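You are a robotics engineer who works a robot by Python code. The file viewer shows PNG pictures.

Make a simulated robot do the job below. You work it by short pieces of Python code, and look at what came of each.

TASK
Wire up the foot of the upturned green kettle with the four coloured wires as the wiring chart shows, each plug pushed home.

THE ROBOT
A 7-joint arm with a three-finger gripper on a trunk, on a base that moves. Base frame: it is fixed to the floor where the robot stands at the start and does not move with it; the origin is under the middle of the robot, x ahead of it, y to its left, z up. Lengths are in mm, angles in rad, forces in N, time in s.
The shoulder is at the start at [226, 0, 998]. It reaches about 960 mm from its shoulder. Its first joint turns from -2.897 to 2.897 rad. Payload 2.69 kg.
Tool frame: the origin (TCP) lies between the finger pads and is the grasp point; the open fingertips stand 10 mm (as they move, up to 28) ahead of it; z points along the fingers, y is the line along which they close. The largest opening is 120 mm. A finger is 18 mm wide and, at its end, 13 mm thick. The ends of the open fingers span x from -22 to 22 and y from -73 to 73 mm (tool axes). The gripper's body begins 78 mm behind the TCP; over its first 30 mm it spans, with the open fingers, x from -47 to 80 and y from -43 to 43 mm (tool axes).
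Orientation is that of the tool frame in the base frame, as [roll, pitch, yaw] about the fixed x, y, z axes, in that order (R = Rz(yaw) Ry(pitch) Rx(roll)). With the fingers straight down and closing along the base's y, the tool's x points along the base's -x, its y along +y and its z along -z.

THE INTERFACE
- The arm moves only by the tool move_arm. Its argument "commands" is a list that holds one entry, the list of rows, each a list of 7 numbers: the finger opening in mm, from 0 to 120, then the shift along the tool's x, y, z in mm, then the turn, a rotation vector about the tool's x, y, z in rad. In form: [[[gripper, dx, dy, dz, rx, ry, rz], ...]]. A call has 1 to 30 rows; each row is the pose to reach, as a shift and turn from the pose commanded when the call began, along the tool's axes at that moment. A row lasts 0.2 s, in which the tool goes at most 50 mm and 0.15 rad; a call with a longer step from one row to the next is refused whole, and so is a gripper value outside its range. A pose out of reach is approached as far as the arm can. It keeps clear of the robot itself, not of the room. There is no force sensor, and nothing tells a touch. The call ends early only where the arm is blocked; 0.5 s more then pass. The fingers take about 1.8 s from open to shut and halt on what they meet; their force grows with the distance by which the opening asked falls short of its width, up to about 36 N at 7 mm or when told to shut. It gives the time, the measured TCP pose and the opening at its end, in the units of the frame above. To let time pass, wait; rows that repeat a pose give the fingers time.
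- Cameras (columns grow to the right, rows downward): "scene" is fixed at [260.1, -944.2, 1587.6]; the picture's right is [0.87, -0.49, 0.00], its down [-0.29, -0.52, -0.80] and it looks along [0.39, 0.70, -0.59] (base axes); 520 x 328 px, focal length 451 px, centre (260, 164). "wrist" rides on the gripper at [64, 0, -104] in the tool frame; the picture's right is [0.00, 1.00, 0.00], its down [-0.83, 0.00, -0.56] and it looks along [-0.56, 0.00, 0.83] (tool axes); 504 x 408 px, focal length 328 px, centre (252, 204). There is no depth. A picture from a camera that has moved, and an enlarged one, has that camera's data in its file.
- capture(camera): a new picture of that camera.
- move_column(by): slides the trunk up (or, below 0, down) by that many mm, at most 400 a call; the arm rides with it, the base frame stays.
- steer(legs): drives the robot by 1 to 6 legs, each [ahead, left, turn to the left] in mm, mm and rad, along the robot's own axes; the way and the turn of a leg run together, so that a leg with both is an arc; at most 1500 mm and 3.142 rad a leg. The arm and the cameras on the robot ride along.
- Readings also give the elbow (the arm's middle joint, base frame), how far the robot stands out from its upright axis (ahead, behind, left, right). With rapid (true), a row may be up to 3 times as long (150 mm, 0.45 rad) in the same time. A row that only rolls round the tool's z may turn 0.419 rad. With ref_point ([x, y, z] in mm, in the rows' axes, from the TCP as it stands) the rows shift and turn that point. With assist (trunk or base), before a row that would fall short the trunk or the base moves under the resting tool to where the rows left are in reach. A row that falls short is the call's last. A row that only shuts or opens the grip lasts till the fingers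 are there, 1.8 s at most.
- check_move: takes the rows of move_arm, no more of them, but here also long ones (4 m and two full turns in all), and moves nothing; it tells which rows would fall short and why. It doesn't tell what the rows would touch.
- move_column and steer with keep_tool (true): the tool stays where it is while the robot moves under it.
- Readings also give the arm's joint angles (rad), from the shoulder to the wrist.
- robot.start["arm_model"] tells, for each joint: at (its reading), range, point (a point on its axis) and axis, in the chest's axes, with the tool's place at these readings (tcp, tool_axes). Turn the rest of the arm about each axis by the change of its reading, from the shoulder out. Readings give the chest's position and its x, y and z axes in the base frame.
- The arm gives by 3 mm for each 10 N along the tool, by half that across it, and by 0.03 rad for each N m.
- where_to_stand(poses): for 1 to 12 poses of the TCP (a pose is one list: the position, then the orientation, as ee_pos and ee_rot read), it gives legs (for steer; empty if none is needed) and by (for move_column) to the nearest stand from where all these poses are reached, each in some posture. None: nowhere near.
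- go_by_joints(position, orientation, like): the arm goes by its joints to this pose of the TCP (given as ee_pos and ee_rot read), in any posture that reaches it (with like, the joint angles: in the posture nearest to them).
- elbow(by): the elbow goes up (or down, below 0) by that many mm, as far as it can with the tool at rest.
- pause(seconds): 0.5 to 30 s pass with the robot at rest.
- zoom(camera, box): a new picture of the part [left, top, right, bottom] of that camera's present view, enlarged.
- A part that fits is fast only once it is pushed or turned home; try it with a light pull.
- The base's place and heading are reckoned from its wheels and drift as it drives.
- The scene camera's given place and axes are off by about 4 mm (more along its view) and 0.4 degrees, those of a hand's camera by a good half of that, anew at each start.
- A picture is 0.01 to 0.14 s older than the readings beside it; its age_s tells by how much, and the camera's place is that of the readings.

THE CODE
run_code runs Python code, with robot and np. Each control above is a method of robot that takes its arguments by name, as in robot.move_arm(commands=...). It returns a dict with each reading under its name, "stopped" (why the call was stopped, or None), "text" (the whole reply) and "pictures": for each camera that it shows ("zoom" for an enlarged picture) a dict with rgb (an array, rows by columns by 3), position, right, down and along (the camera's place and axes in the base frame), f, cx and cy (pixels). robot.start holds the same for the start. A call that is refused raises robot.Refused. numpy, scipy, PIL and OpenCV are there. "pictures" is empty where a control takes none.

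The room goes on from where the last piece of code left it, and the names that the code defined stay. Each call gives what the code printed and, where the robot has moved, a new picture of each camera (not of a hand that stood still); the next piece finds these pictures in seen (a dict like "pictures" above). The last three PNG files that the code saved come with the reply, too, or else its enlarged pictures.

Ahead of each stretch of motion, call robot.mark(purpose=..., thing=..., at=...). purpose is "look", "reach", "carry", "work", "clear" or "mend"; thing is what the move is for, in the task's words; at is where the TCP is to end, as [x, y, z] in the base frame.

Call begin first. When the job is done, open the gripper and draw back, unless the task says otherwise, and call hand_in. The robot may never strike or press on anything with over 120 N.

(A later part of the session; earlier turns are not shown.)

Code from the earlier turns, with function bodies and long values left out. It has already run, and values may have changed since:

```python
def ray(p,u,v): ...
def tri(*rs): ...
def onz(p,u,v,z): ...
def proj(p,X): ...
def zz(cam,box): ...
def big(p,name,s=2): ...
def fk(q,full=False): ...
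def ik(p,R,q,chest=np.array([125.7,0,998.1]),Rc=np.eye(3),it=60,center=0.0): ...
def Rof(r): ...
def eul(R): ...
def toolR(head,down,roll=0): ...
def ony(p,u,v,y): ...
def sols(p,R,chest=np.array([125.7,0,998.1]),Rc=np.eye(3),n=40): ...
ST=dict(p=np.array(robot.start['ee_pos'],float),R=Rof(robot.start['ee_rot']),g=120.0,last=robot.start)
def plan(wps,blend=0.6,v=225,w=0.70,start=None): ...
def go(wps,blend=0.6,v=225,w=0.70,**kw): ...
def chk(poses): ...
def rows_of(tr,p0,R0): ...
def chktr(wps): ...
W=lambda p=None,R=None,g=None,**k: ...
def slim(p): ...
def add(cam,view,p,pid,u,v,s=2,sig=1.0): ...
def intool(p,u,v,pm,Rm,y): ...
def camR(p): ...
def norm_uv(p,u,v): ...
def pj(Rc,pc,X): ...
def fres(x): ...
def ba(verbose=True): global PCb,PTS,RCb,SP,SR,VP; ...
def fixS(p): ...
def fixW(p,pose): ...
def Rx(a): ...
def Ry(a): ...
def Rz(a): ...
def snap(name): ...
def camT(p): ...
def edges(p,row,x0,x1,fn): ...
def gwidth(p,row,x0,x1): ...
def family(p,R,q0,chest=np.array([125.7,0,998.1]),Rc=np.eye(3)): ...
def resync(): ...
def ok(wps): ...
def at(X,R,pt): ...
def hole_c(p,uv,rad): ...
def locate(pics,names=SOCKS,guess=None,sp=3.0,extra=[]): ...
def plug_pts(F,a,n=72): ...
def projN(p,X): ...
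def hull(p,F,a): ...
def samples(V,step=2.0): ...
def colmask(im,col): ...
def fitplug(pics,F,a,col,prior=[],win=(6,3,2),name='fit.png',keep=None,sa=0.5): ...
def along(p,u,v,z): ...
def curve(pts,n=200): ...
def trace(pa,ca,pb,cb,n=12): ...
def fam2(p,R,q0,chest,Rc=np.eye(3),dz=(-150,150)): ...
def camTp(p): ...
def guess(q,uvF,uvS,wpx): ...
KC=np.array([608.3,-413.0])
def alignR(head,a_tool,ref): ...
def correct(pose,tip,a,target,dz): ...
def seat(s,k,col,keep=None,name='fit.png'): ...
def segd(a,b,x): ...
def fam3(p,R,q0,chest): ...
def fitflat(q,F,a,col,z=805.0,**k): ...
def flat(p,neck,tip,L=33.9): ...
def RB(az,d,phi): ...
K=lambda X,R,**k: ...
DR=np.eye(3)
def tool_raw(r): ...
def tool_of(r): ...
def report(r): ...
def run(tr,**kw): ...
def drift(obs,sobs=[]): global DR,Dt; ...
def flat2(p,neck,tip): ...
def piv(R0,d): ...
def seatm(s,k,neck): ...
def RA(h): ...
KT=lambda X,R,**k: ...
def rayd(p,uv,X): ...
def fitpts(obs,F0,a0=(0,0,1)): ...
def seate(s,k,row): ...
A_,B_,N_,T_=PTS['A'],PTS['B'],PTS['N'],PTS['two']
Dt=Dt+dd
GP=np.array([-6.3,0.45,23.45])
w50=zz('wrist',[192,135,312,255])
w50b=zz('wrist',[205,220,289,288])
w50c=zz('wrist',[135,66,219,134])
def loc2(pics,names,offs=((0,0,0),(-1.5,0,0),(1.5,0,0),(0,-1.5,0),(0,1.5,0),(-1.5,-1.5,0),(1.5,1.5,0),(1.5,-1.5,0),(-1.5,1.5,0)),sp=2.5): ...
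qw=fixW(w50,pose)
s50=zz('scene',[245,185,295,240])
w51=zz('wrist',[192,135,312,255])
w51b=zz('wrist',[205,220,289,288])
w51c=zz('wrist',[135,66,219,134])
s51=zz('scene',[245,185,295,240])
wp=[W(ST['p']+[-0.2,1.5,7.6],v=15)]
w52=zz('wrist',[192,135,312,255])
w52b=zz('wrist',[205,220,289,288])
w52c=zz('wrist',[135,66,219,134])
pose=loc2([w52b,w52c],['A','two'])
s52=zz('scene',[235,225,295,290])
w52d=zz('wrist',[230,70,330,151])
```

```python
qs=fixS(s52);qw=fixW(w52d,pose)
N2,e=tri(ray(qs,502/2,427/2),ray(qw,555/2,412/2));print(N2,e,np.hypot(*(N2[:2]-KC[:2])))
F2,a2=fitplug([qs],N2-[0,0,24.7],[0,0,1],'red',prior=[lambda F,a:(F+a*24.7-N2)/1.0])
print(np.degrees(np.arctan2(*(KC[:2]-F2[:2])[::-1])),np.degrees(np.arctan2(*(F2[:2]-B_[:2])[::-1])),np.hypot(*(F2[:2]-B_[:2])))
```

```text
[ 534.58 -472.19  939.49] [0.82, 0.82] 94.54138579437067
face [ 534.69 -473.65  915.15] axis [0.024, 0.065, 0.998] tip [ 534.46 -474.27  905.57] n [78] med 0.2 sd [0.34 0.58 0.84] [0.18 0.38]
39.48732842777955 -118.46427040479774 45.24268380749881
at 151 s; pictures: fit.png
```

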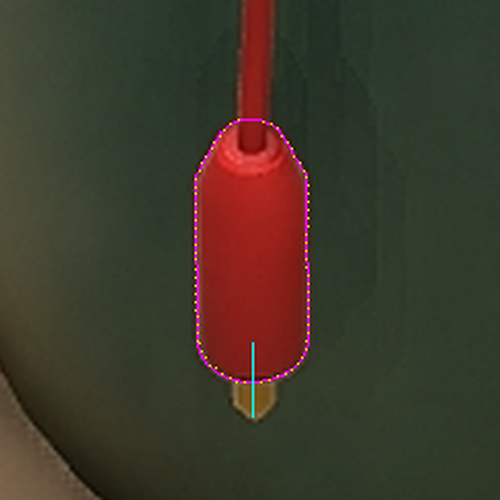

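```python
GP3=np.array([6,0,22.]);hd=39
f=np.array([np.cos(np.radians(hd)),np.sin(np.radians(hd)),0]);Rg=toolR(hd,71)
gpt=F2+a2*14.5;p0=ST['p'].copy();R0=ST['R'].copy();bk=np.array([-np.cos(np.radians(-88)),-np.sin(np.radians(-88)),0])
wp=[W(p0+[0,0,0],g=12,T=0.3),W(p0+[0,0,2.5],g=17,T=0.4),W(p0+bk*14+[0,0,11],v=60),W(p0+bk*36+[-2,0,23],v=120),
    W([518,-398,1066],toolR(-52,70),g=24),W([487,-448,1052],toolR(-3,71),g=28),
    W(at(gpt-f*45+[0,0,45],toolR(32,71),GP3),toolR(32,71)),W(at(gpt-f*27+[0,0,1],Rg,GP3),Rg,v=120)]
print(ok(wp))
def sim(wp,k=3):
    q=np.array(ST['last']['joint angles']);ch=np.array(ST['last']['chest position'])
    tr=plan(wp)
    for i,(p,R,g) in enumerate(tr):
        q,e=ik(DR.T@(p-Dt),DR.T@R,q,ch)
        if i%k==0 or i==len(tr)-1: print(i,p,q,round(e,4),fk(q,True)[2][3]+ch)
    return q
q=sim(wp)
```

```text
25 every row is in reach
True
0 [ 557.81 -430.85 1037.63] [-1.14  1.91  1.12  2.02  0.83  1.44  0.51] 0.0 [ 345.14  -53.3  1155.26]
3 [ 557.81 -430.6  1038.93] [-1.14  1.91  1.12  2.02  0.83  1.44  0.51] 0.0 [ 345.01  -53.44 1155.73]
6 [ 555.36 -409.28 1052.79] [-1.19  1.91  1.08  2.    0.81  1.49  0.53] 0.0 [ 331.    -45.95 1156.02]
9 [ 537.1  -396.36 1063.19] [-1.33  1.99  1.02  2.09  0.8   1.41  0.28] 0.0 [ 284.    -40.53 1185.81]
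12 [ 515.87 -403.4  1064.27] [-1.47  2.15  0.94  2.21  0.79  1.29 -0.13] 0.0 [ 235.29  -59.23 1235.86]
15 [ 500.8  -425.74 1058.23] [-1.37  2.16  0.87  2.29  0.91  1.35 -0.74] 0.0001 [ 260.16  -69.61 1241.22]
18 [ 488.74 -451.77 1046.6 ] [-1.14  2.16  0.89  2.32  1.02  1.5  -1.37] 0.0001 [ 321.26  -95.64 1240.82]
21 [ 488.54 -489.42 1011.38] [-0.83  2.16  1.07  2.3   1.12  1.63 -1.97] 0.0001 [ 395.76 -152.44 1236.45]
24 [ 499.33 -500.98  963.47] [-0.69  2.16  1.27  2.29  1.19  1.6  -2.28] 0.0001 [ 425.15 -184.71 1230.99]
26 [ 504.08 -497.78  949.46] [-0.68  2.16  1.32  2.29  1.21  1.58 -2.32] 0.0001 [ 428.03 -185.57 1228.21]
at 151 s; pictures: scene, wrist
```

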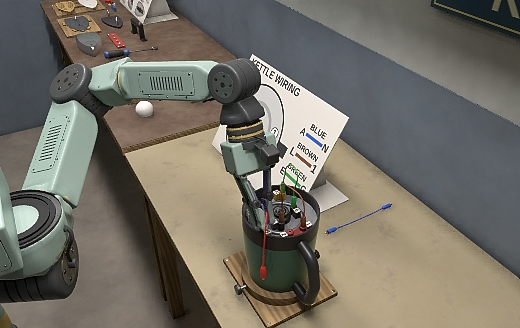

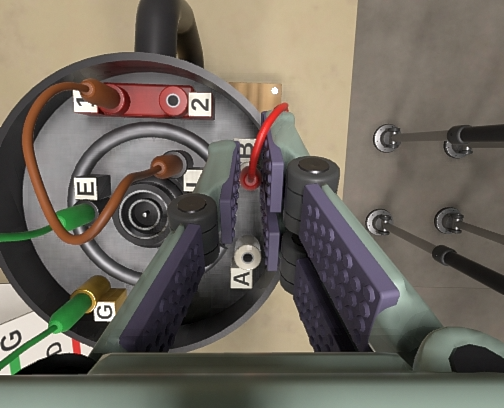

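```python
ch=np.array(ST['last']['chest position']);TIP2=np.array([-2,0.8,45.])
for h in [55,65,73]:
    for d in [70,78]:
        R=toolR(h,d);p=at(T_+[0,0,-5],R,TIP2)
        print(h,d);fam2(DR.T@(p-Dt),DR.T@R,q,ch)
# finger corner clearance to the rim at socket 2
def fing_pts(g=9.5):
    P=[]
    for x in np.linspace(-22,22,23):
        if abs(x)>=4:
            for y in np.linspace(g/2,g/2+13,5):
                for z in np.linspace(-25,28,28):P.append((x,y,z))
    for x in np.linspace(-9,9,10):
        for y in np.linspace(-g/2-13,-g/2,5):
            for z in np.linspace(-25,28,28):P.append((x,y,z))
    return np.array(P)
def rimclear(p,R,g=9.5):
    X=p+fing_pts(g)@R.T;r=np.hypot(X[:,0]-KC[0],X[:,1]-KC[1])
    dr=np.maximum(np.maximum(71.5-r,r-74.5),0);dz=X[:,2]-1004
    d=np.where(dz>0,np.hypot(dr,dz),np.where(dr>0,dr,dz));return round(float(d.min()),1),round(float(X[:,2].min()),1)
for h in [45,55,65,73,90]:
    print(h,[(d,rimclear(at(T_+[0,0,14.5],toolR(h,d),GP3),toolR(h,d))) for d in [70,74,78,82]])
```

```text
55 70
   elbow [ 468.27 -195.37 1176.53] [-0.57  1.98  1.2   1.92  1.3   2.01 -2.35]
55 78
   elbow [ 472.08 -179.2  1150.92] [-0.61  1.9   1.13  1.88  1.27  2.01 -2.31]
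   elbow [ 434.63 -174.82 1210.88] [-0.69  2.1   1.25  1.88  1.14  1.81 -2.23]
65 70
   elbow [ 467.1  -204.64 1186.98] [-0.55  2.02  1.25  1.87  1.25  2.01 -2.5 ]
65 78
   elbow [ 471.56 -184.15 1158.08] [-0.6   1.92  1.16  1.85  1.24  2.01 -2.47]
   elbow [ 434.71 -182.   1216.96] [-0.68  2.12  1.28  1.85  1.11  1.81 -2.39]
73 70
   elbow [ 466.29 -211.43 1193.82] [-0.54  2.04  1.28  1.82  1.21  2.01 -2.61]
73 78
   elbow [ 471.24 -187.74 1162.85] [-0.59  1.94  1.18  1.82  1.21  2.01 -2.6 ]
   elbow [ 433.43 -187.48 1223.01] [-0.66  2.14  1.31  1.82  1.08  1.81 -2.51]
45 [(70, (-2.8, 998.5)), (74, (-1.0, 1000.2)), (78, (0.1, 1002.0)), (82, (1.3, 1003.9))]
55 [(70, (-2.8, 998.5)), (74, (-1.0, 1000.2)), (78, (0.1, 1002.0)), (82, (1.3, 1003.9))]
65 [(70, (-2.8, 998.5)), (74, (-1.0, 1000.2)), (78, (0.1, 1002.0)), (82, (1.3, 1003.9))]
73 [(70, (-2.8, 998.5)), (74, (-1.0, 1000.2)), (78, (0.1, 1002.0)), (82, (1.3, 1003.9))]
90 [(70, (-3.5, 998.5)), (74, (-2.1, 1000.2)), (78, (-0.3, 1002.0)), (82, (1.0, 1003.9))]
at 151 s; pictures: none, as the robot has not moved
```

```python
tr=plan(wp,blend=0.4)
robot.mark(purpose='reach',thing='red wire, second plug',at=wp[-1]['p'].round(1).tolist())
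r=run(tr)
s53=zz('scene',[225,185,315,290]);big(s53,'a.png')
w53=zz('wrist',[172,60,332,230]);big(w53,'b.png')
```

```text
t 157.3 pos [ 505.87 -498.73  950.1 ] err [ 1.79 -0.94  0.64] rot err(deg) [ 0.29 -0.31  0.15] grip 27.6 stopped None
   q [-0.632, 2.009, 1.271, 2.288, 1.283, 1.737, -2.37] elbow [460.0, -183.0, 1181.4] chest [77.6, -344.4, 1020.8]
at 157 s; pictures: scene, wrist, a.png, b.png
```

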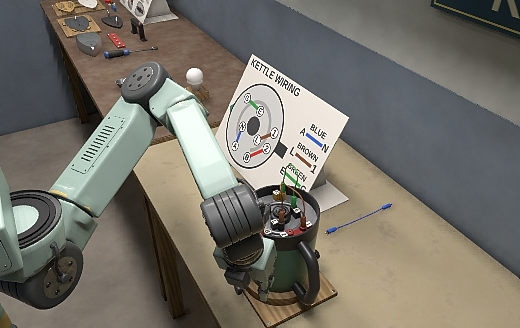

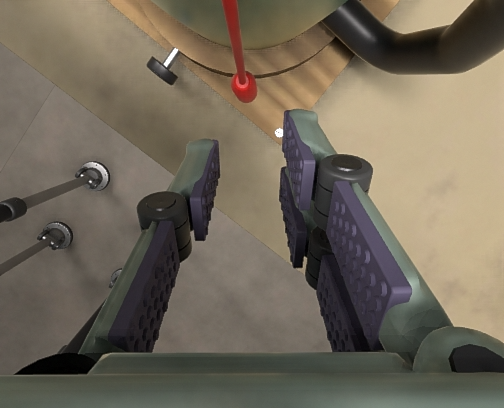

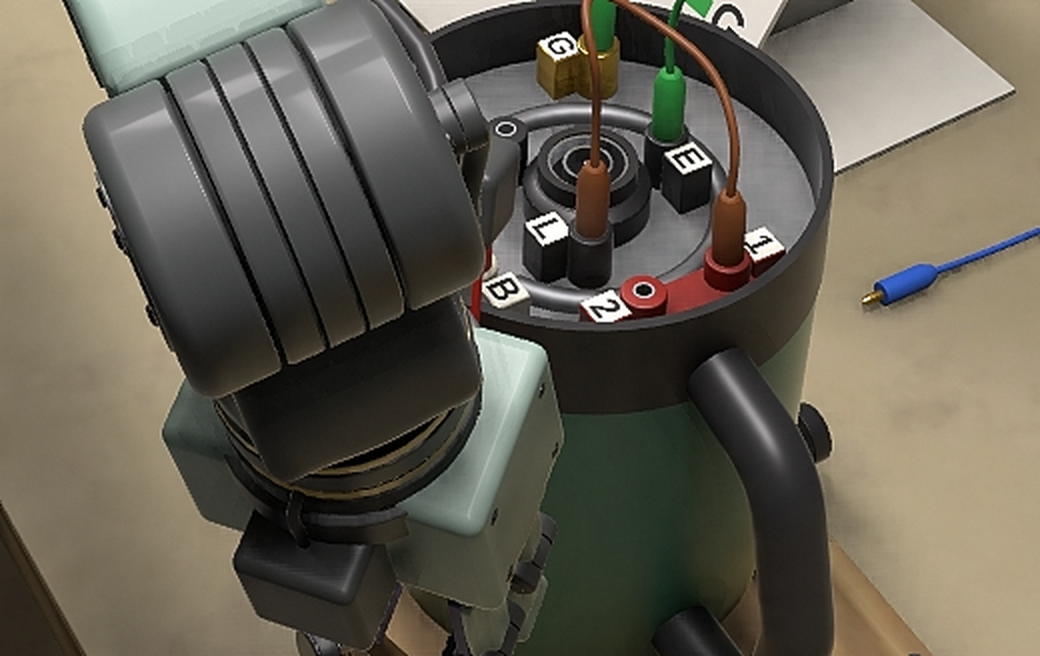

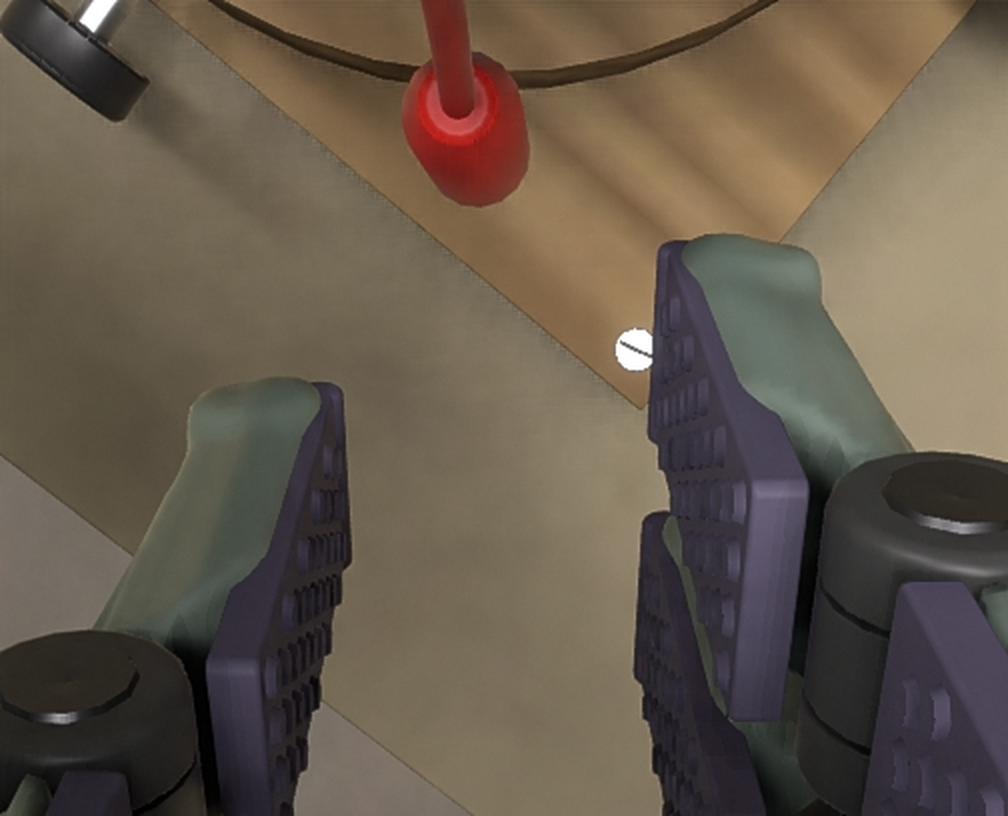

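```python
w53b=zz('wrist',[202,52,286,120])
pose=(ST['p']+[-0.5,0,0.7],ST['R'])
qw=fixW(w53b,pose)
nk=onz(fixW(w53,pose),457/2,104/2,939.7);print(nk)
F3,a3=fitplug([qw],nk-a2*24.7,a2,'red',prior=[lambda F,a:((F+a*24.7)[2]-939.7)/0.7],win=(10,5,3))
F4,a4=fitplug([qw],F3,a3,'red',win=(5,3),name='fit2.png')
print(ST['R'].T@a3, ST['R'].T@(F3+a3*14.5-pose[0]))
```

```text
[ 532.83 -470.78  939.7 ]
face [ 532.31 -472.85  913.51] axis [0.027, 0.088, 0.996] tip [ 532.05 -473.69  903.95] n [258] med 0.66 sd [0.01 0.01 0.11] [0.03 0.05]
face [ 532.31 -472.85  913.51] axis [0.027, 0.088, 0.996] tip [ 532.05 -473.69  903.95] n [258] med 0.65 sd [0.01 0.01 0.11] [0.03 0.05]
[ 0.4  -0.05 -0.92] [29.77 -2.04 33.74]
at 157 s; pictures: fit.png, fit2.png
```

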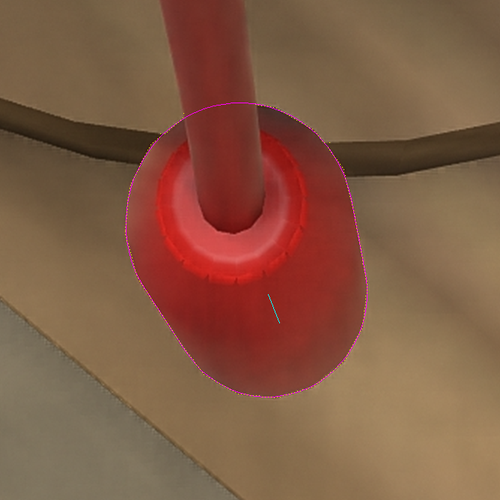

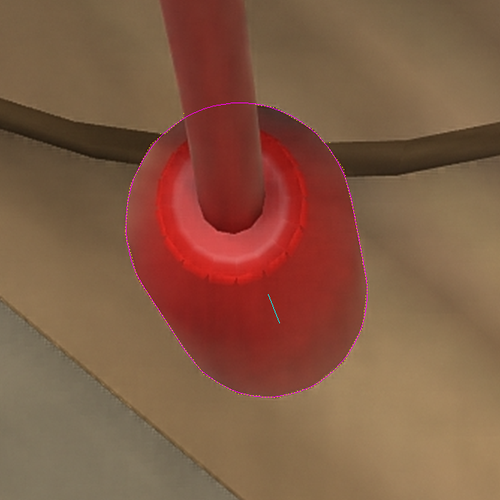

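```python
F=np.array([532.5,-472.6,915.3]);a=a3
Rg=toolR(39,74);tg=at(F+a*16,Rg,[6,0.3,22])-[-0.5,0,0.7]
print(tg,Rg.T@a)
wp=[W(tg,Rg,g=20,v=60),W(g=6.5,T=0.6),W(T=0.3)]
if ok(wp):
    robot.mark(purpose='reach',thing='red wire, second plug',at=tg.round(1).tolist())
    r=go(wp,blend=0.25)
    w54=zz('wrist',[202,105,302,205]);big(w54,'b.png')
```

```text
[ 524.05 -478.4   950.03] [ 0.35 -0.05 -0.94]
9 every row is in reach
rows 9
t 159.8 pos [ 524.06 -477.13  951.3 ] err [0.01 1.27 1.27] rot err(deg) [-0.15  0.04  0.06] grip 10.2 stopped None
   q [-0.719, 1.958, 1.253, 2.257, 1.288, 1.733, -2.258] elbow [449.8, -154.8, 1166.0] chest [77.6, -344.4, 1020.8]
at 160 s; pictures: scene, wrist, b.png
```

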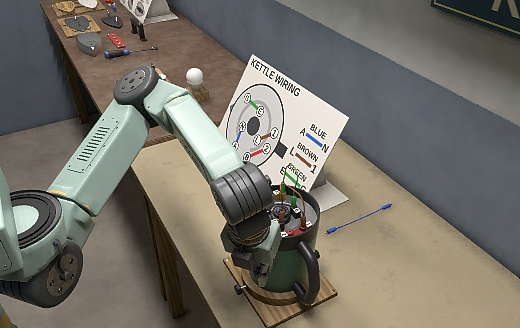

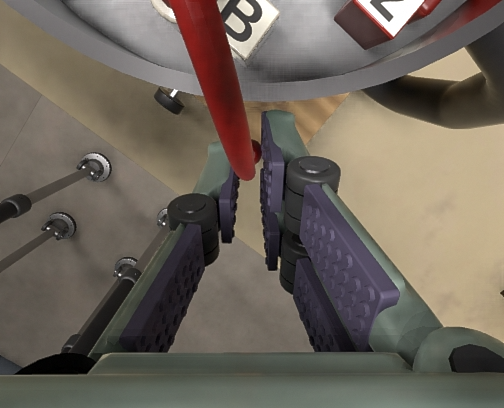

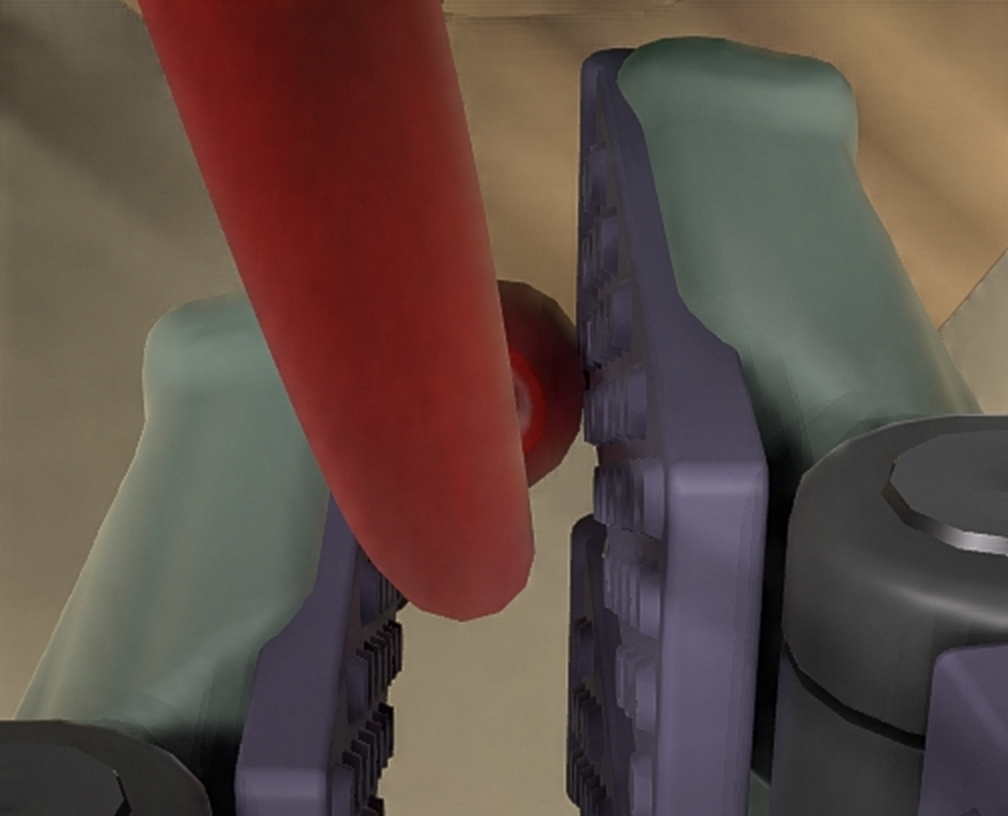

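```python
q=camT(w54)
nk=onz(q,483/2,401/2,13.9);print(nk)
fc=onz(q,490/2,362/2,37.0);print(fc,(nk-fc)/np.linalg.norm(nk-fc))
A2=np.array([0.335,-0.02,-0.94]);A2/=np.linalg.norm(A2);TIP=nk-A2*33.9;print(TIP)
t0=ST['p']+ST['R']@TIP;print(t0)
wp=[KT(t0+[-2,-2,40],RA(40),v=120),KT([535,-478,1022],RA(48)),KT([570,-478,1024],RA(66),v=120),KT(T_+[0,0,18],RA(73),v=100),KT(T_+[0,0,8],RA(73),v=50)]
print(ok(wp));q=sim(wp)
```

```text
[ 8.64  0.13 13.9 ]
[ 0.25  0.46 37.  ] [ 0.34 -0.01 -0.94]
[-2.74  0.81 45.83]
[ 532.33 -472.74  905.22]
10 every row is in reach
True
0 [ 523.75 -478.81  953.47] [-0.71  1.97  1.25  2.25  1.29  1.74 -2.26] 0.0 [ 448.53 -156.59 1169.74]
3 [ 523.33 -484.3  1014.54] [-0.67  2.07  1.17  2.14  1.18  1.84 -2.29] 0.0 [ 439.65 -177.5  1206.1 ]
6 [ 552.49 -488.25 1066.88] [-0.6   2.16  1.21  1.9   1.1   1.94 -2.42] 0.0001 [ 436.58 -206.45 1232.37]
9 [ 587.52 -480.98 1056.46] [-0.56  2.16  1.33  1.78  1.12  1.95 -2.53] 0.0 [ 445.28 -216.46 1227.78]
11 [ 589.75 -480.13 1051.3 ] [-0.56  2.15  1.34  1.78  1.13  1.94 -2.54] 0.0 [ 446.61 -215.99 1225.75]
at 160 s; pictures: scene, wrist
```

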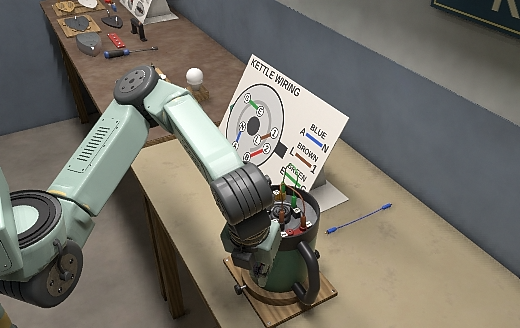

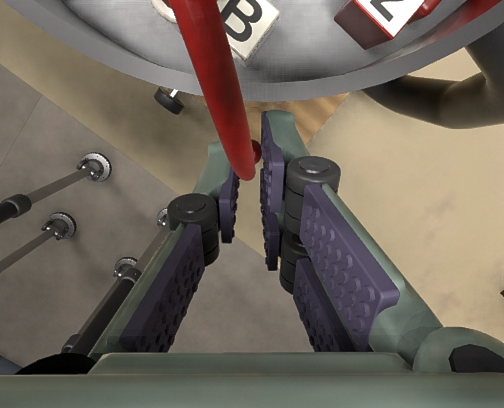

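```python
tr=plan(wp,blend=0.45)
for p,R,g in tr:
    t=p+R@TIP;print(t,round(np.hypot(*(t[:2]-KC[:2])),1),rimclear(p,R))
if min(rimclear(p,R)[0] for p,R,g in tr)>2.5 and all((p+R@TIP)[2]>1006 or np.hypot(*((p+R@TIP)[:2]-KC[:2]))>84 for p,R,g in tr):
    robot.mark(purpose='carry',thing='red wire, second plug to socket 2',at=wp[-1]['p'].round(1).tolist())
    r=run(tr)
    s55=zz('scene',[255,205,315,250]);big(s55,'a.png')
    w55=zz('wrist',[202,105,302,205]);big(w55,'b.png')
```

```text
[ 532.09 -472.98  910.04] 97.0 (3.8, 921.6)
[ 531.43 -473.69  924.2 ] 97.9 (5.3, 935.2)
[ 531.44 -474.94  951.23] 98.7 (6.6, 961.5)
[ 533.2  -476.44  985.87] 98.3 (9.2, 995.9)
[ 539.94 -477.51 1012.69] 94.0 (32.1, 1022.7)
[ 551.71 -477.87 1022.92] 86.1 (39.1, 1032.9)
[ 566.44 -476.65 1022.8 ] 76.2 (35.7, 1032.8)
[ 580.98 -472.94 1020.21] 65.9 (30.0, 1030.2)
[ 590.43 -469.15 1014.29] 58.9 (22.3, 1024.3)
[ 593.42 -467.86 1009.26] 56.8 (16.9, 1019.2)
[ 593.42 -467.86 1007.21] 56.8 (14.9, 1017.2)
t 162.3 pos [ 590.57 -479.19 1052.2 ] err [0.82 0.93 0.9 ] rot err(deg) [-0.07 -0.18 -0.06] grip 10.2 stopped None
   q [-0.569, 2.155, 1.335, 1.78, 1.127, 1.941, -2.534] elbow [444.5, -213.9, 1226.4] chest [77.6, -344.4, 1021.2]
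at 162 s; pictures: scene, wrist, a.png, b.png
```

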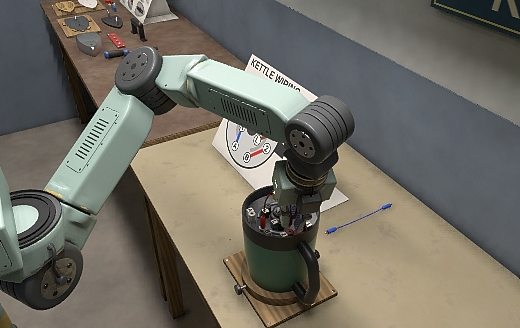

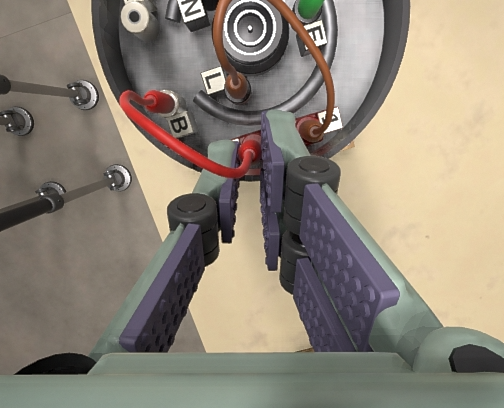

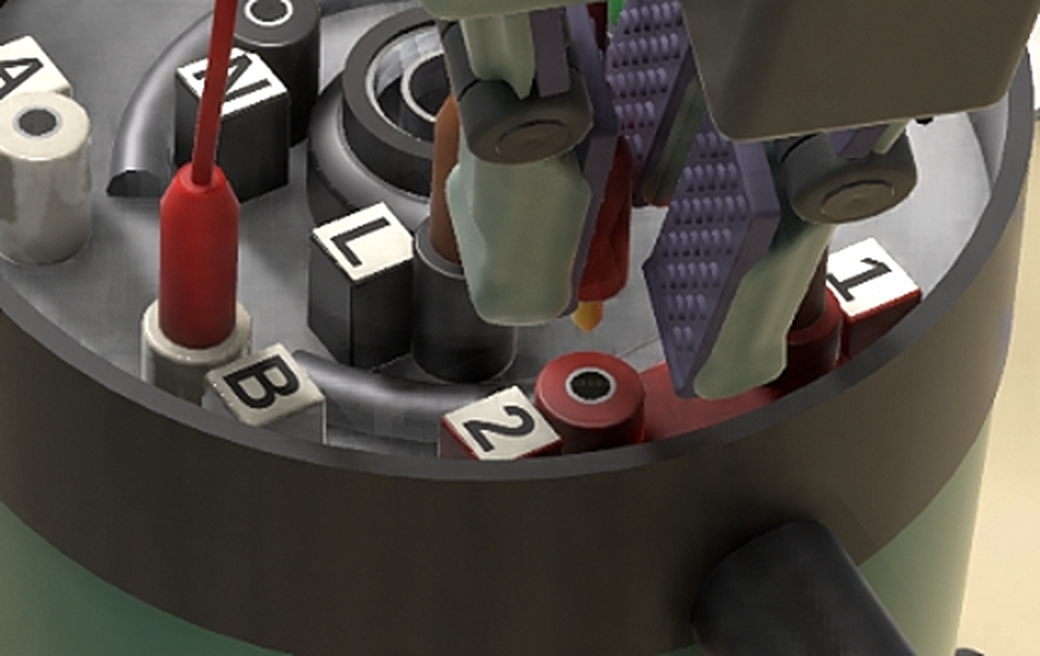

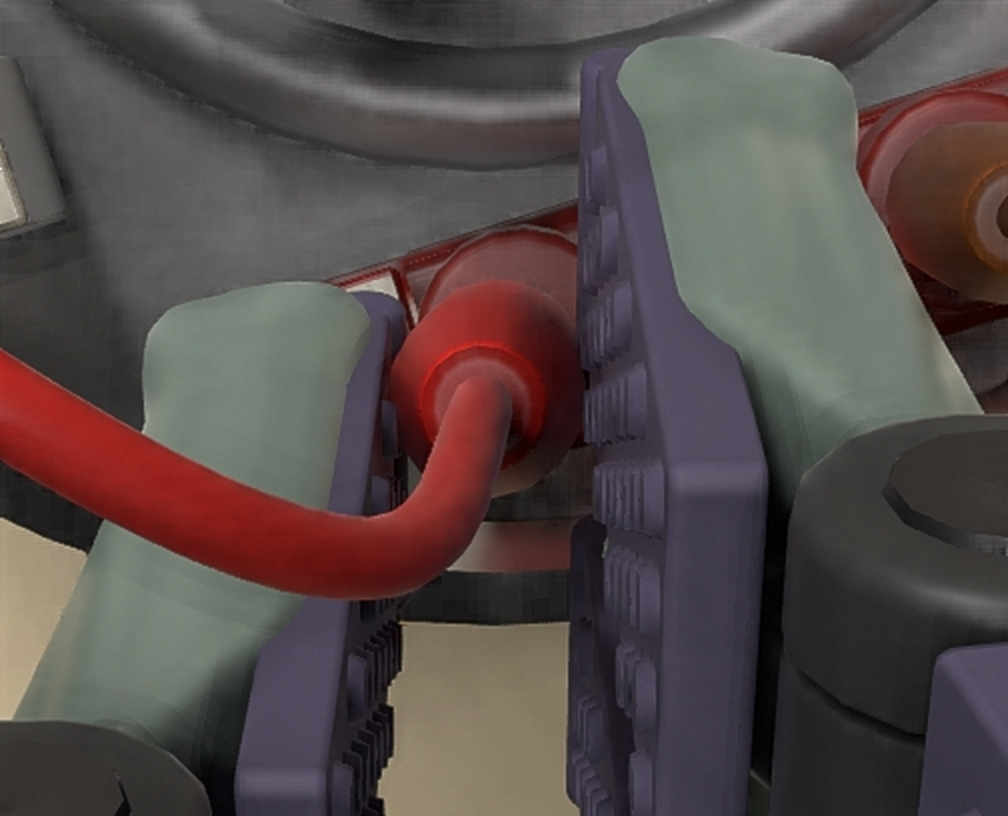

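```python
seate(s55,'B',349)
w55b=zz('wrist',[100,0,184,68]);w55c=zz('wrist',[208,0,292,68]);big(w55b,'a.png');big(w55c,'b.png')
pose=loc2([w55b],['A'])
print(proj(fixW(w55c,pose),PTS['c'])*2,proj(fixS(s55),T_)*2)
qw=fixW(w55,pose)
print([ (proj(qw,T_+7*np.array([np.cos(t),np.sin(t),0]))*2).round(0).tolist() for t in np.radians([43,73,103])])
```

```text
B face height -0.26
locate [('A', [412.1, 201.2])] shift [-2.32 -0.01  0.41] [0.   0.01 0.01] res [-0.  0.]
[507.68 338.71] [589.96 384.65]
[[577.0, 246.0], [522.0, 231.0], [467.0, 246.0]]
at 162 s; pictures: a.png, b.png
```

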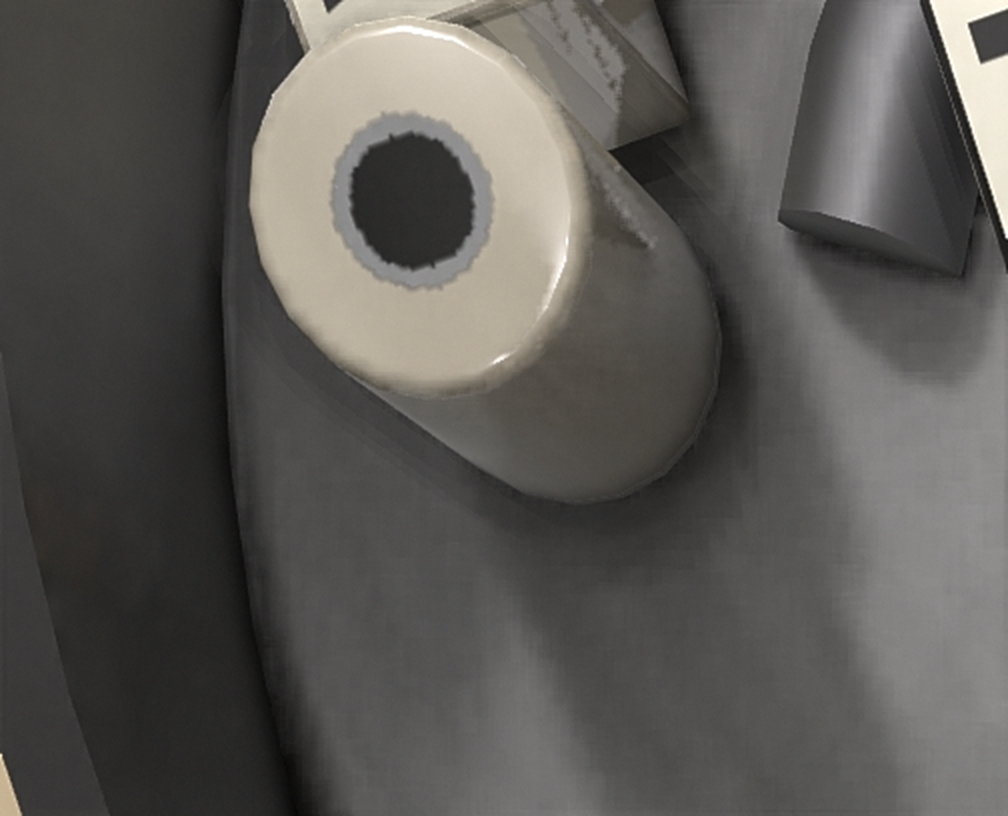

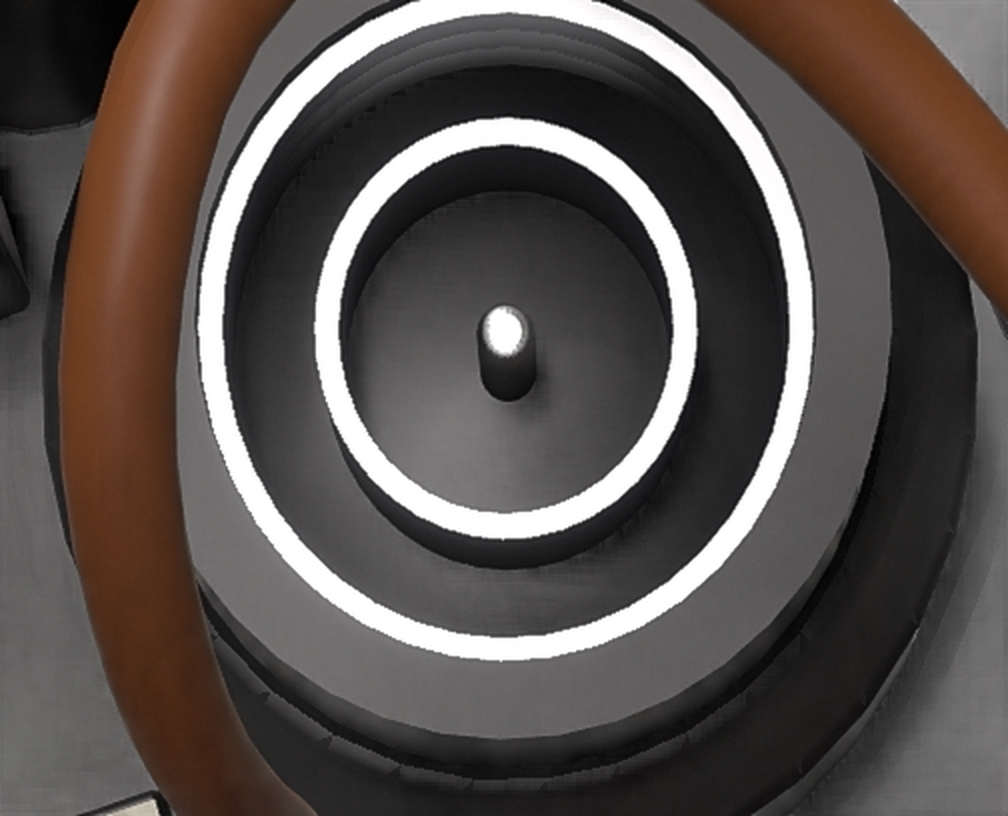

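```python
pose=locate([],extra=[('A',w55b,np.array([412.1,201.2])/2),('c',w55c,np.array([505,333])/2)])
qw=fixW(w55,pose);qs=fixS(s55)
F,a=fitpts([(qw,(482.5,404),24.7,0.1),(qw,(485,399),19.7,0.15),(qw,(496,366),0,0.2),(qs,(589,332),-9.2,0.2)],T_+[0,0,17])
print(F-a*9.2-T_,a,pose[1].T@(F-a*9.2-pose[0]),pose[1].T@a,pose[0]-ST['p'])
w55d=zz('wrist',[208,120,292,188])
Fh,ah=fitplug([fixW(w55d,pose)],F,a,'red',prior=[lambda F,a:rayd(qs,(589,332),F-a*9.2)/0.03],win=(3,2))
print(Fh-ah*9.2-T_)
```

```text
locate [('A', [412.1, 201.2]), ('c', [505.0, 333.0])] shift [-2.41 -0.26  0.78] [ 0.01  0.03 -0.12] res [-0.  -0.3 -0.   0.4]
res [0.6 0.9 1.6 1.1]
[-1.   -0.19  9.84] [-0.02  0.02  1.  ] [-3.28  1.46 45.45] [ 0.35 -0.04 -0.94] [-1.59  0.67  1.68]
face [ 592.16 -467.84 1018.01] axis [-0.011, 0.016, 1.0] tip [ 592.27 -467.99 1008.41] n [136] med 1.9 sd [0.01 0.01 0.05] [0.05 0.06]
[-1.16 -0.12  9.61]
at 162 s; pictures: fit.png
```

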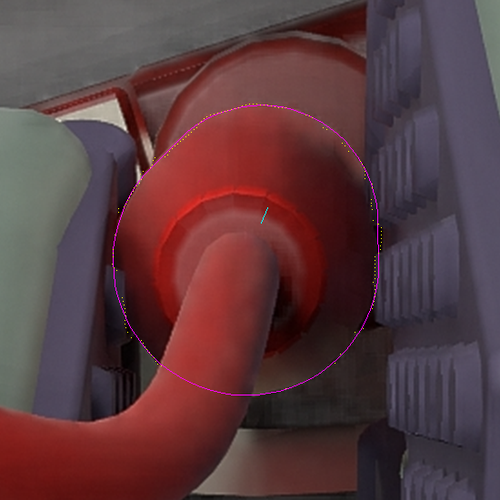

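```python
tipw=T_+[-1.0,-0.15,9.8];a=np.array([-0.015,0.018,1]);a/=np.linalg.norm(a)
TIP=pose[1].T@(tipw-pose[0]);A2=pose[1].T@a;GPl=TIP+A2*(9.2+16.5);print(TIP,GPl)
p1,R1=correct(pose,tipw,a,T_,3)
wp=[W(p1,R1,v=30,w=0.2),W(p1+[0,0,-9.5],R1,v=15)]
print(rimclear(wp[-1]['p']+pose[0]-ST['p'],R1))
if ok(wp):
    robot.mark(purpose='carry',thing='red wire, second plug into socket 2',at=wp[-1]['p'].round(1).tolist())
    r=go(wp,blend=0.3)
    s56=zz('scene',[255,205,315,250]);big(s56,'a.png')
    w56=zz('wrist',[202,105,302,205]);big(w56,'b.png')
```

```text
[-3.26  1.45 45.5 ] [ 5.67  0.5  21.41]
(0.8, 1001.9)
6 every row is in reach
rows 6
t 163.8 pos [ 592.48 -480.88 1038.2 ] err [ 1.07 -0.12  3.36] rot err(deg) [-0.2  -0.26  0.02] grip 10.2 stopped None
   q [-0.546, 2.129, 1.363, 1.789, 1.147, 1.944, -2.548] elbow [453.4, -216.0, 1219.7] chest [77.0, -345.5, 1022.2]
at 164 s; pictures: scene, wrist, a.png, b.png
```

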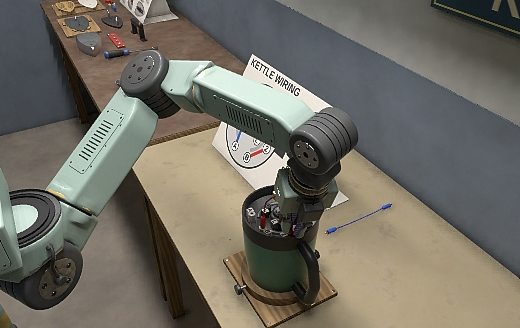

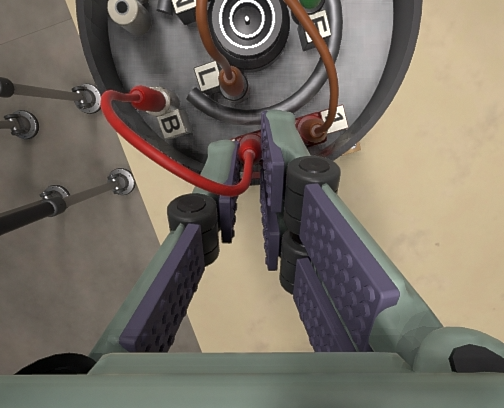

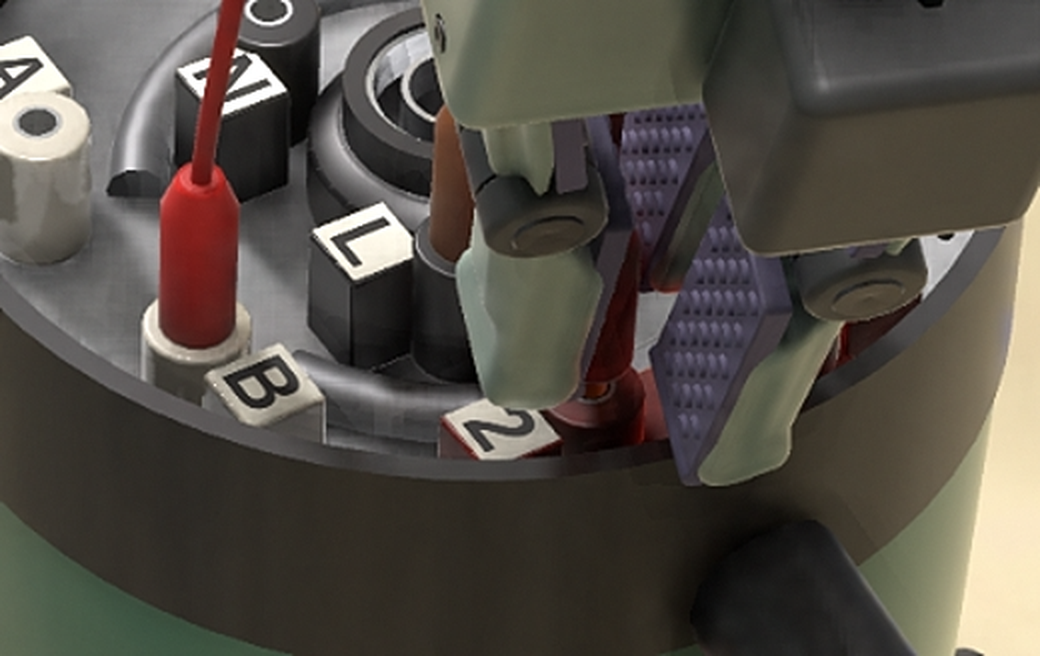

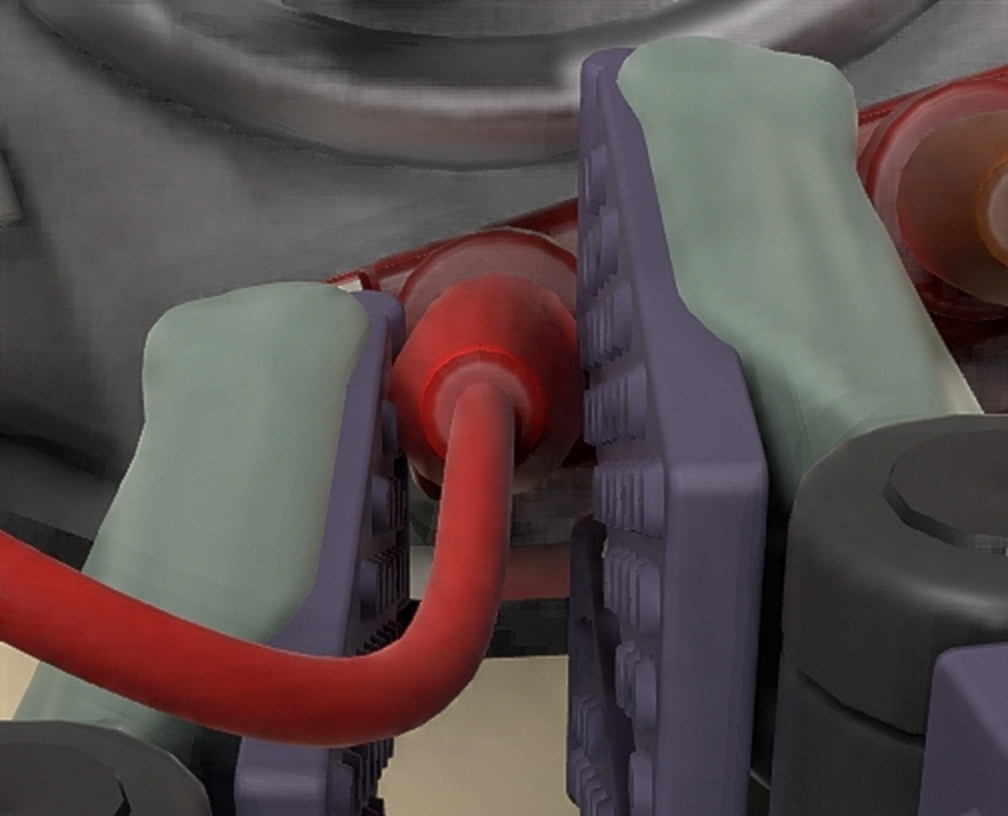

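```python
w56b=zz('wrist',[90,0,174,68]);w56c=zz('wrist',[208,0,292,68]);big(w56c,'b.png')
pose=loc2([w56b],['A']);print(pose[0]-ST['p'])
print(proj(fixW(w56c,pose),PTS['c'])*2)
qw=fixW(w56,pose)
seate(s56,'two',382)
g=pose[0]+pose[1]@GPl;print('grip',g-T_,'neck',onz(qw,483/2,412/2,g[2]+8.2)-T_, 'face',onz(qw,495/2,360/2,g[2]-16.5)-T_)
for d in [0,4,7,10]:
    R=piv(pose[1],d);print(d,rimclear(at(T_+[0,0,16],R,GPl),R),rimclear(at(g,R,GPl),R))
```

```text
locate [('A', [384.3, 87.8])] shift [-2.58  0.29  0.65] [0.01 0.01 0.01] res [-0.  0.]
[-1.51  0.17  4.  ]
[470.49 231.27]
two face height 5.31
grip [ 0.07 -0.52 21.5 ] neck [-0.11 -0.82 29.7 ] face [-0.12 -0.02  5.  ]
0 (-2.1, 998.9) (3.1, 1004.4)
4 (-0.9, 1000.6) (4.6, 1006.1)
7 (0.2, 1001.9) (5.6, 1007.4)
10 (1.1, 1003.2) (6.6, 1008.7)
at 164 s; pictures: b.png
```

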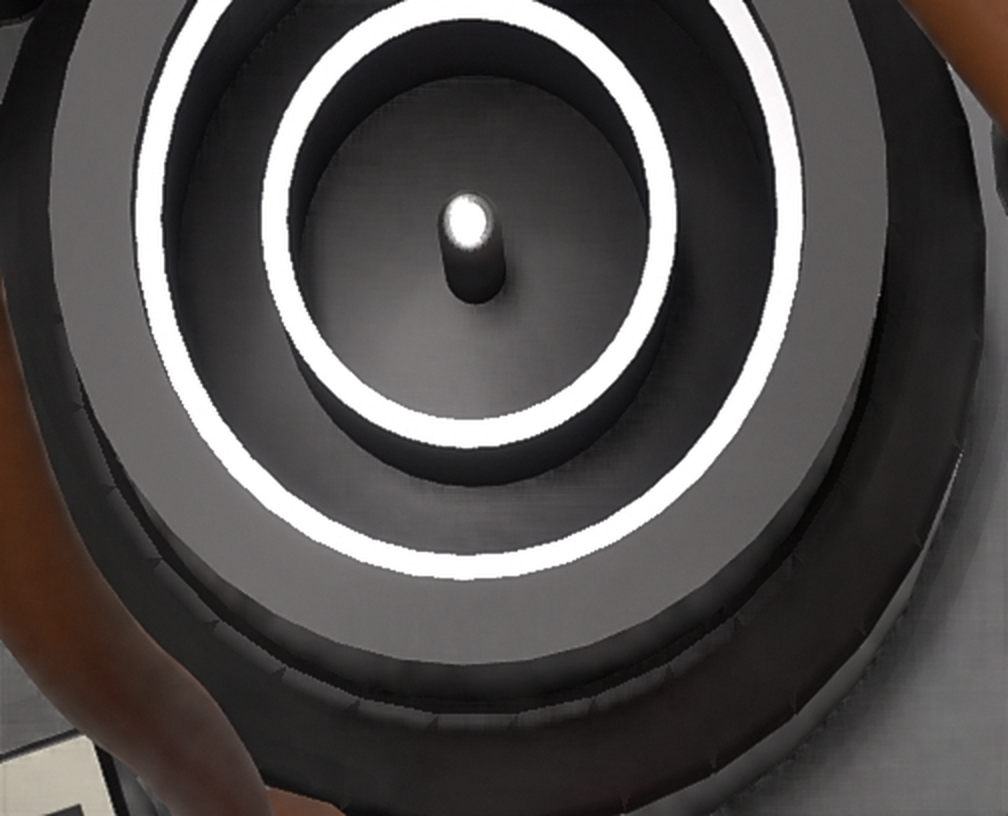

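```python
R0=ST['R'].copy();c0=ST['p']+R0@GPl+[0,0.3,0]
KG=lambda X,R,**k:W(at(X,R,GPl),R,**k)
wp=[KG(c0+[0,0,-1.0],piv(R0,6),w=0.35),KG(c0+[0,0,-2],piv(R0,13),w=0.35),KG(c0+[0,0,-3.5],piv(R0,12),T=0.3),KG(c0+[0,0,-8],piv(R0,12),v=12)]
if ok(wp):
    robot.mark(purpose='work',thing='press the red plug home in socket 2',at=wp[-1]['p'].round(1).tolist())
    r=go(wp,blend=0.3)
    s57=zz('scene',[255,205,315,250]);big(s57,'a.png')
    w57=zz('wrist',[202,105,302,205]);big(w57,'b.png')
```

```text
9 every row is in reach
rows 9
t 165.8 pos [ 595.66 -476.97 1033.8 ] err [ 2.99 -0.34  4.7 ] rot err(deg) [ 0.2  -0.39  0.04] grip 10.2 stopped None
   q [-0.648, 2.046, 1.278, 1.796, 1.098, 1.862, -2.513] elbow [452.1, -181.7, 1197.1] chest [76.9, -345.3, 1022.2]
at 166 s; pictures: scene, wrist, a.png, b.png
```

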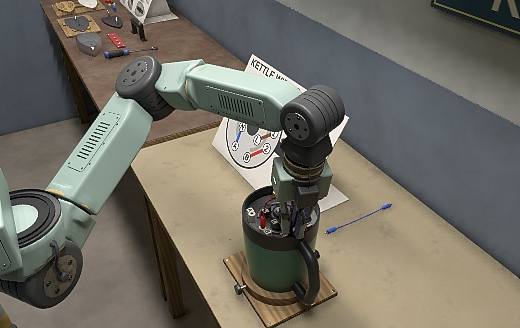

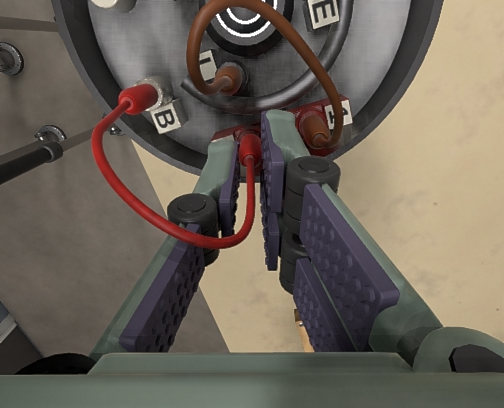

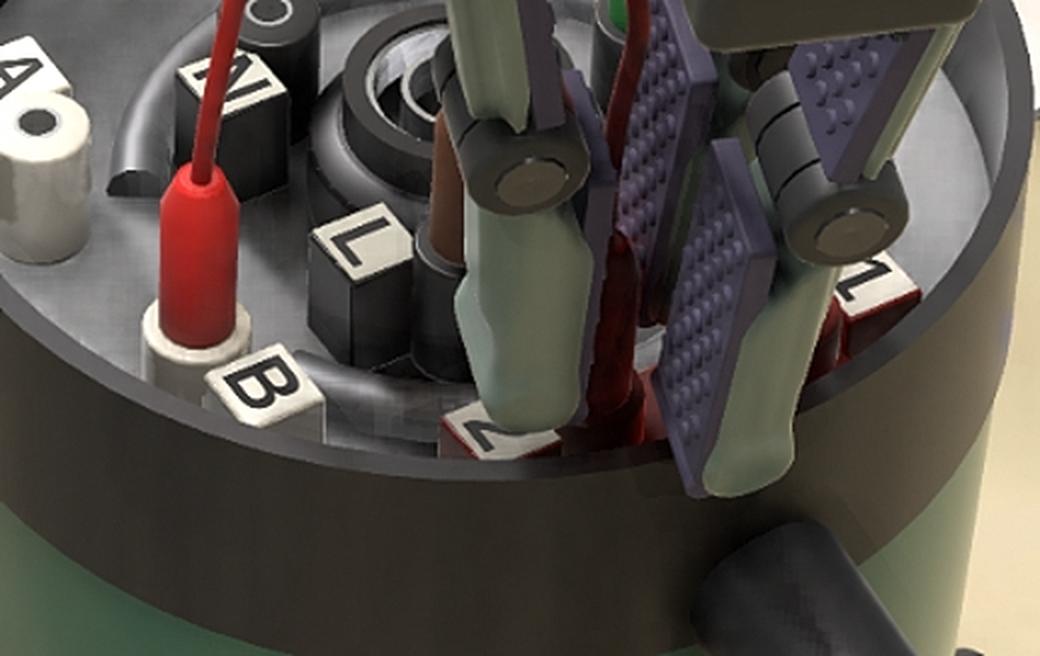

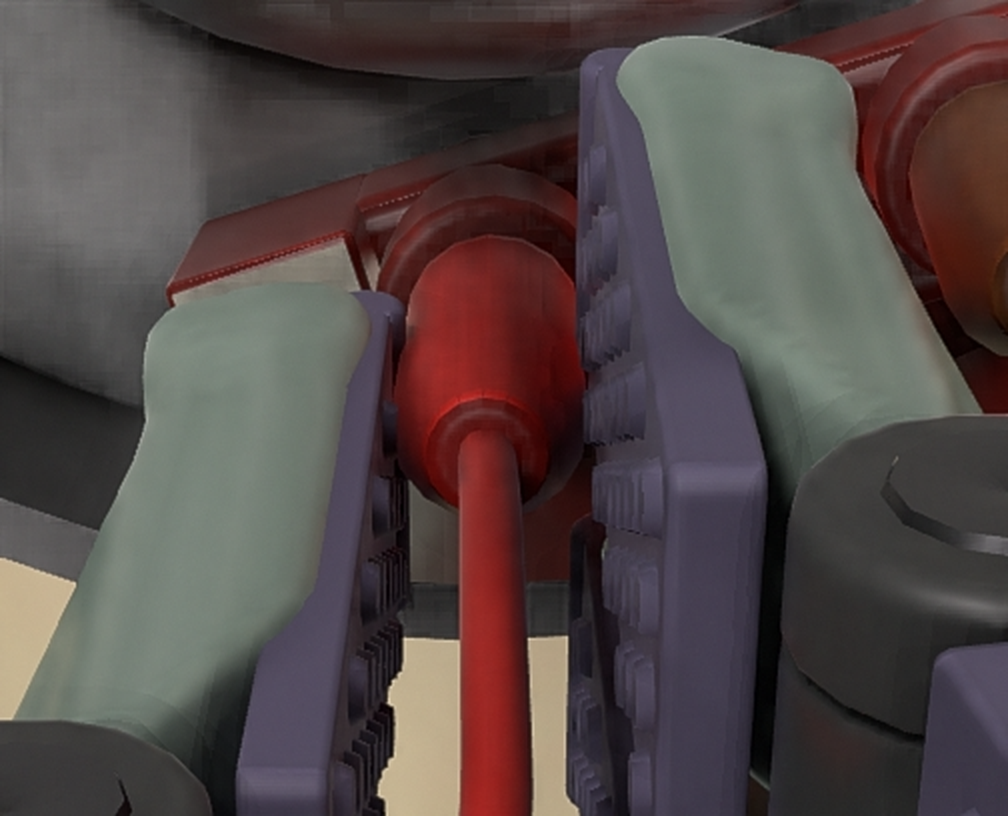

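```python
s57b=zz('scene',[280,222,300,240]);big(s57b,'c.png')
seate(s57,'two',414)
wp=[W(ST['p']+[-0.3,-0.1,-2.3],v=10)]
robot.mark(purpose='work',thing='press the red plug home in socket 2',at=wp[-1]['p'].round(1).tolist())
r=go(wp,blend=0.2)
s58b=zz('scene',[280,222,300,240]);big(s58b,'a.png')
w58=zz('wrist',[202,105,302,205]);big(w58,'b.png')
print(proj(fixS(s58b),T_+4.8*np.r_[(SP[:2]-T_[:2])/np.linalg.norm(SP[:2]-T_[:2]),0])*2)
```

```text
two face height -0.29
rows 3
t 166.4 pos [ 595.36 -476.87 1033.7 ] err [ 2.99 -0.14  6.9 ] rot err(deg) [-0.05 -0.61 -0.06] grip 10.2 stopped None
   q [-0.651, 2.046, 1.276, 1.799, 1.1, 1.859, -2.513] elbow [449.7, -180.8, 1194.3] chest [76.7, -345.5, 1022.4]
[510.07 400.9 ]
at 166 s; pictures: scene, wrist, c.png, a.png, b.png
```

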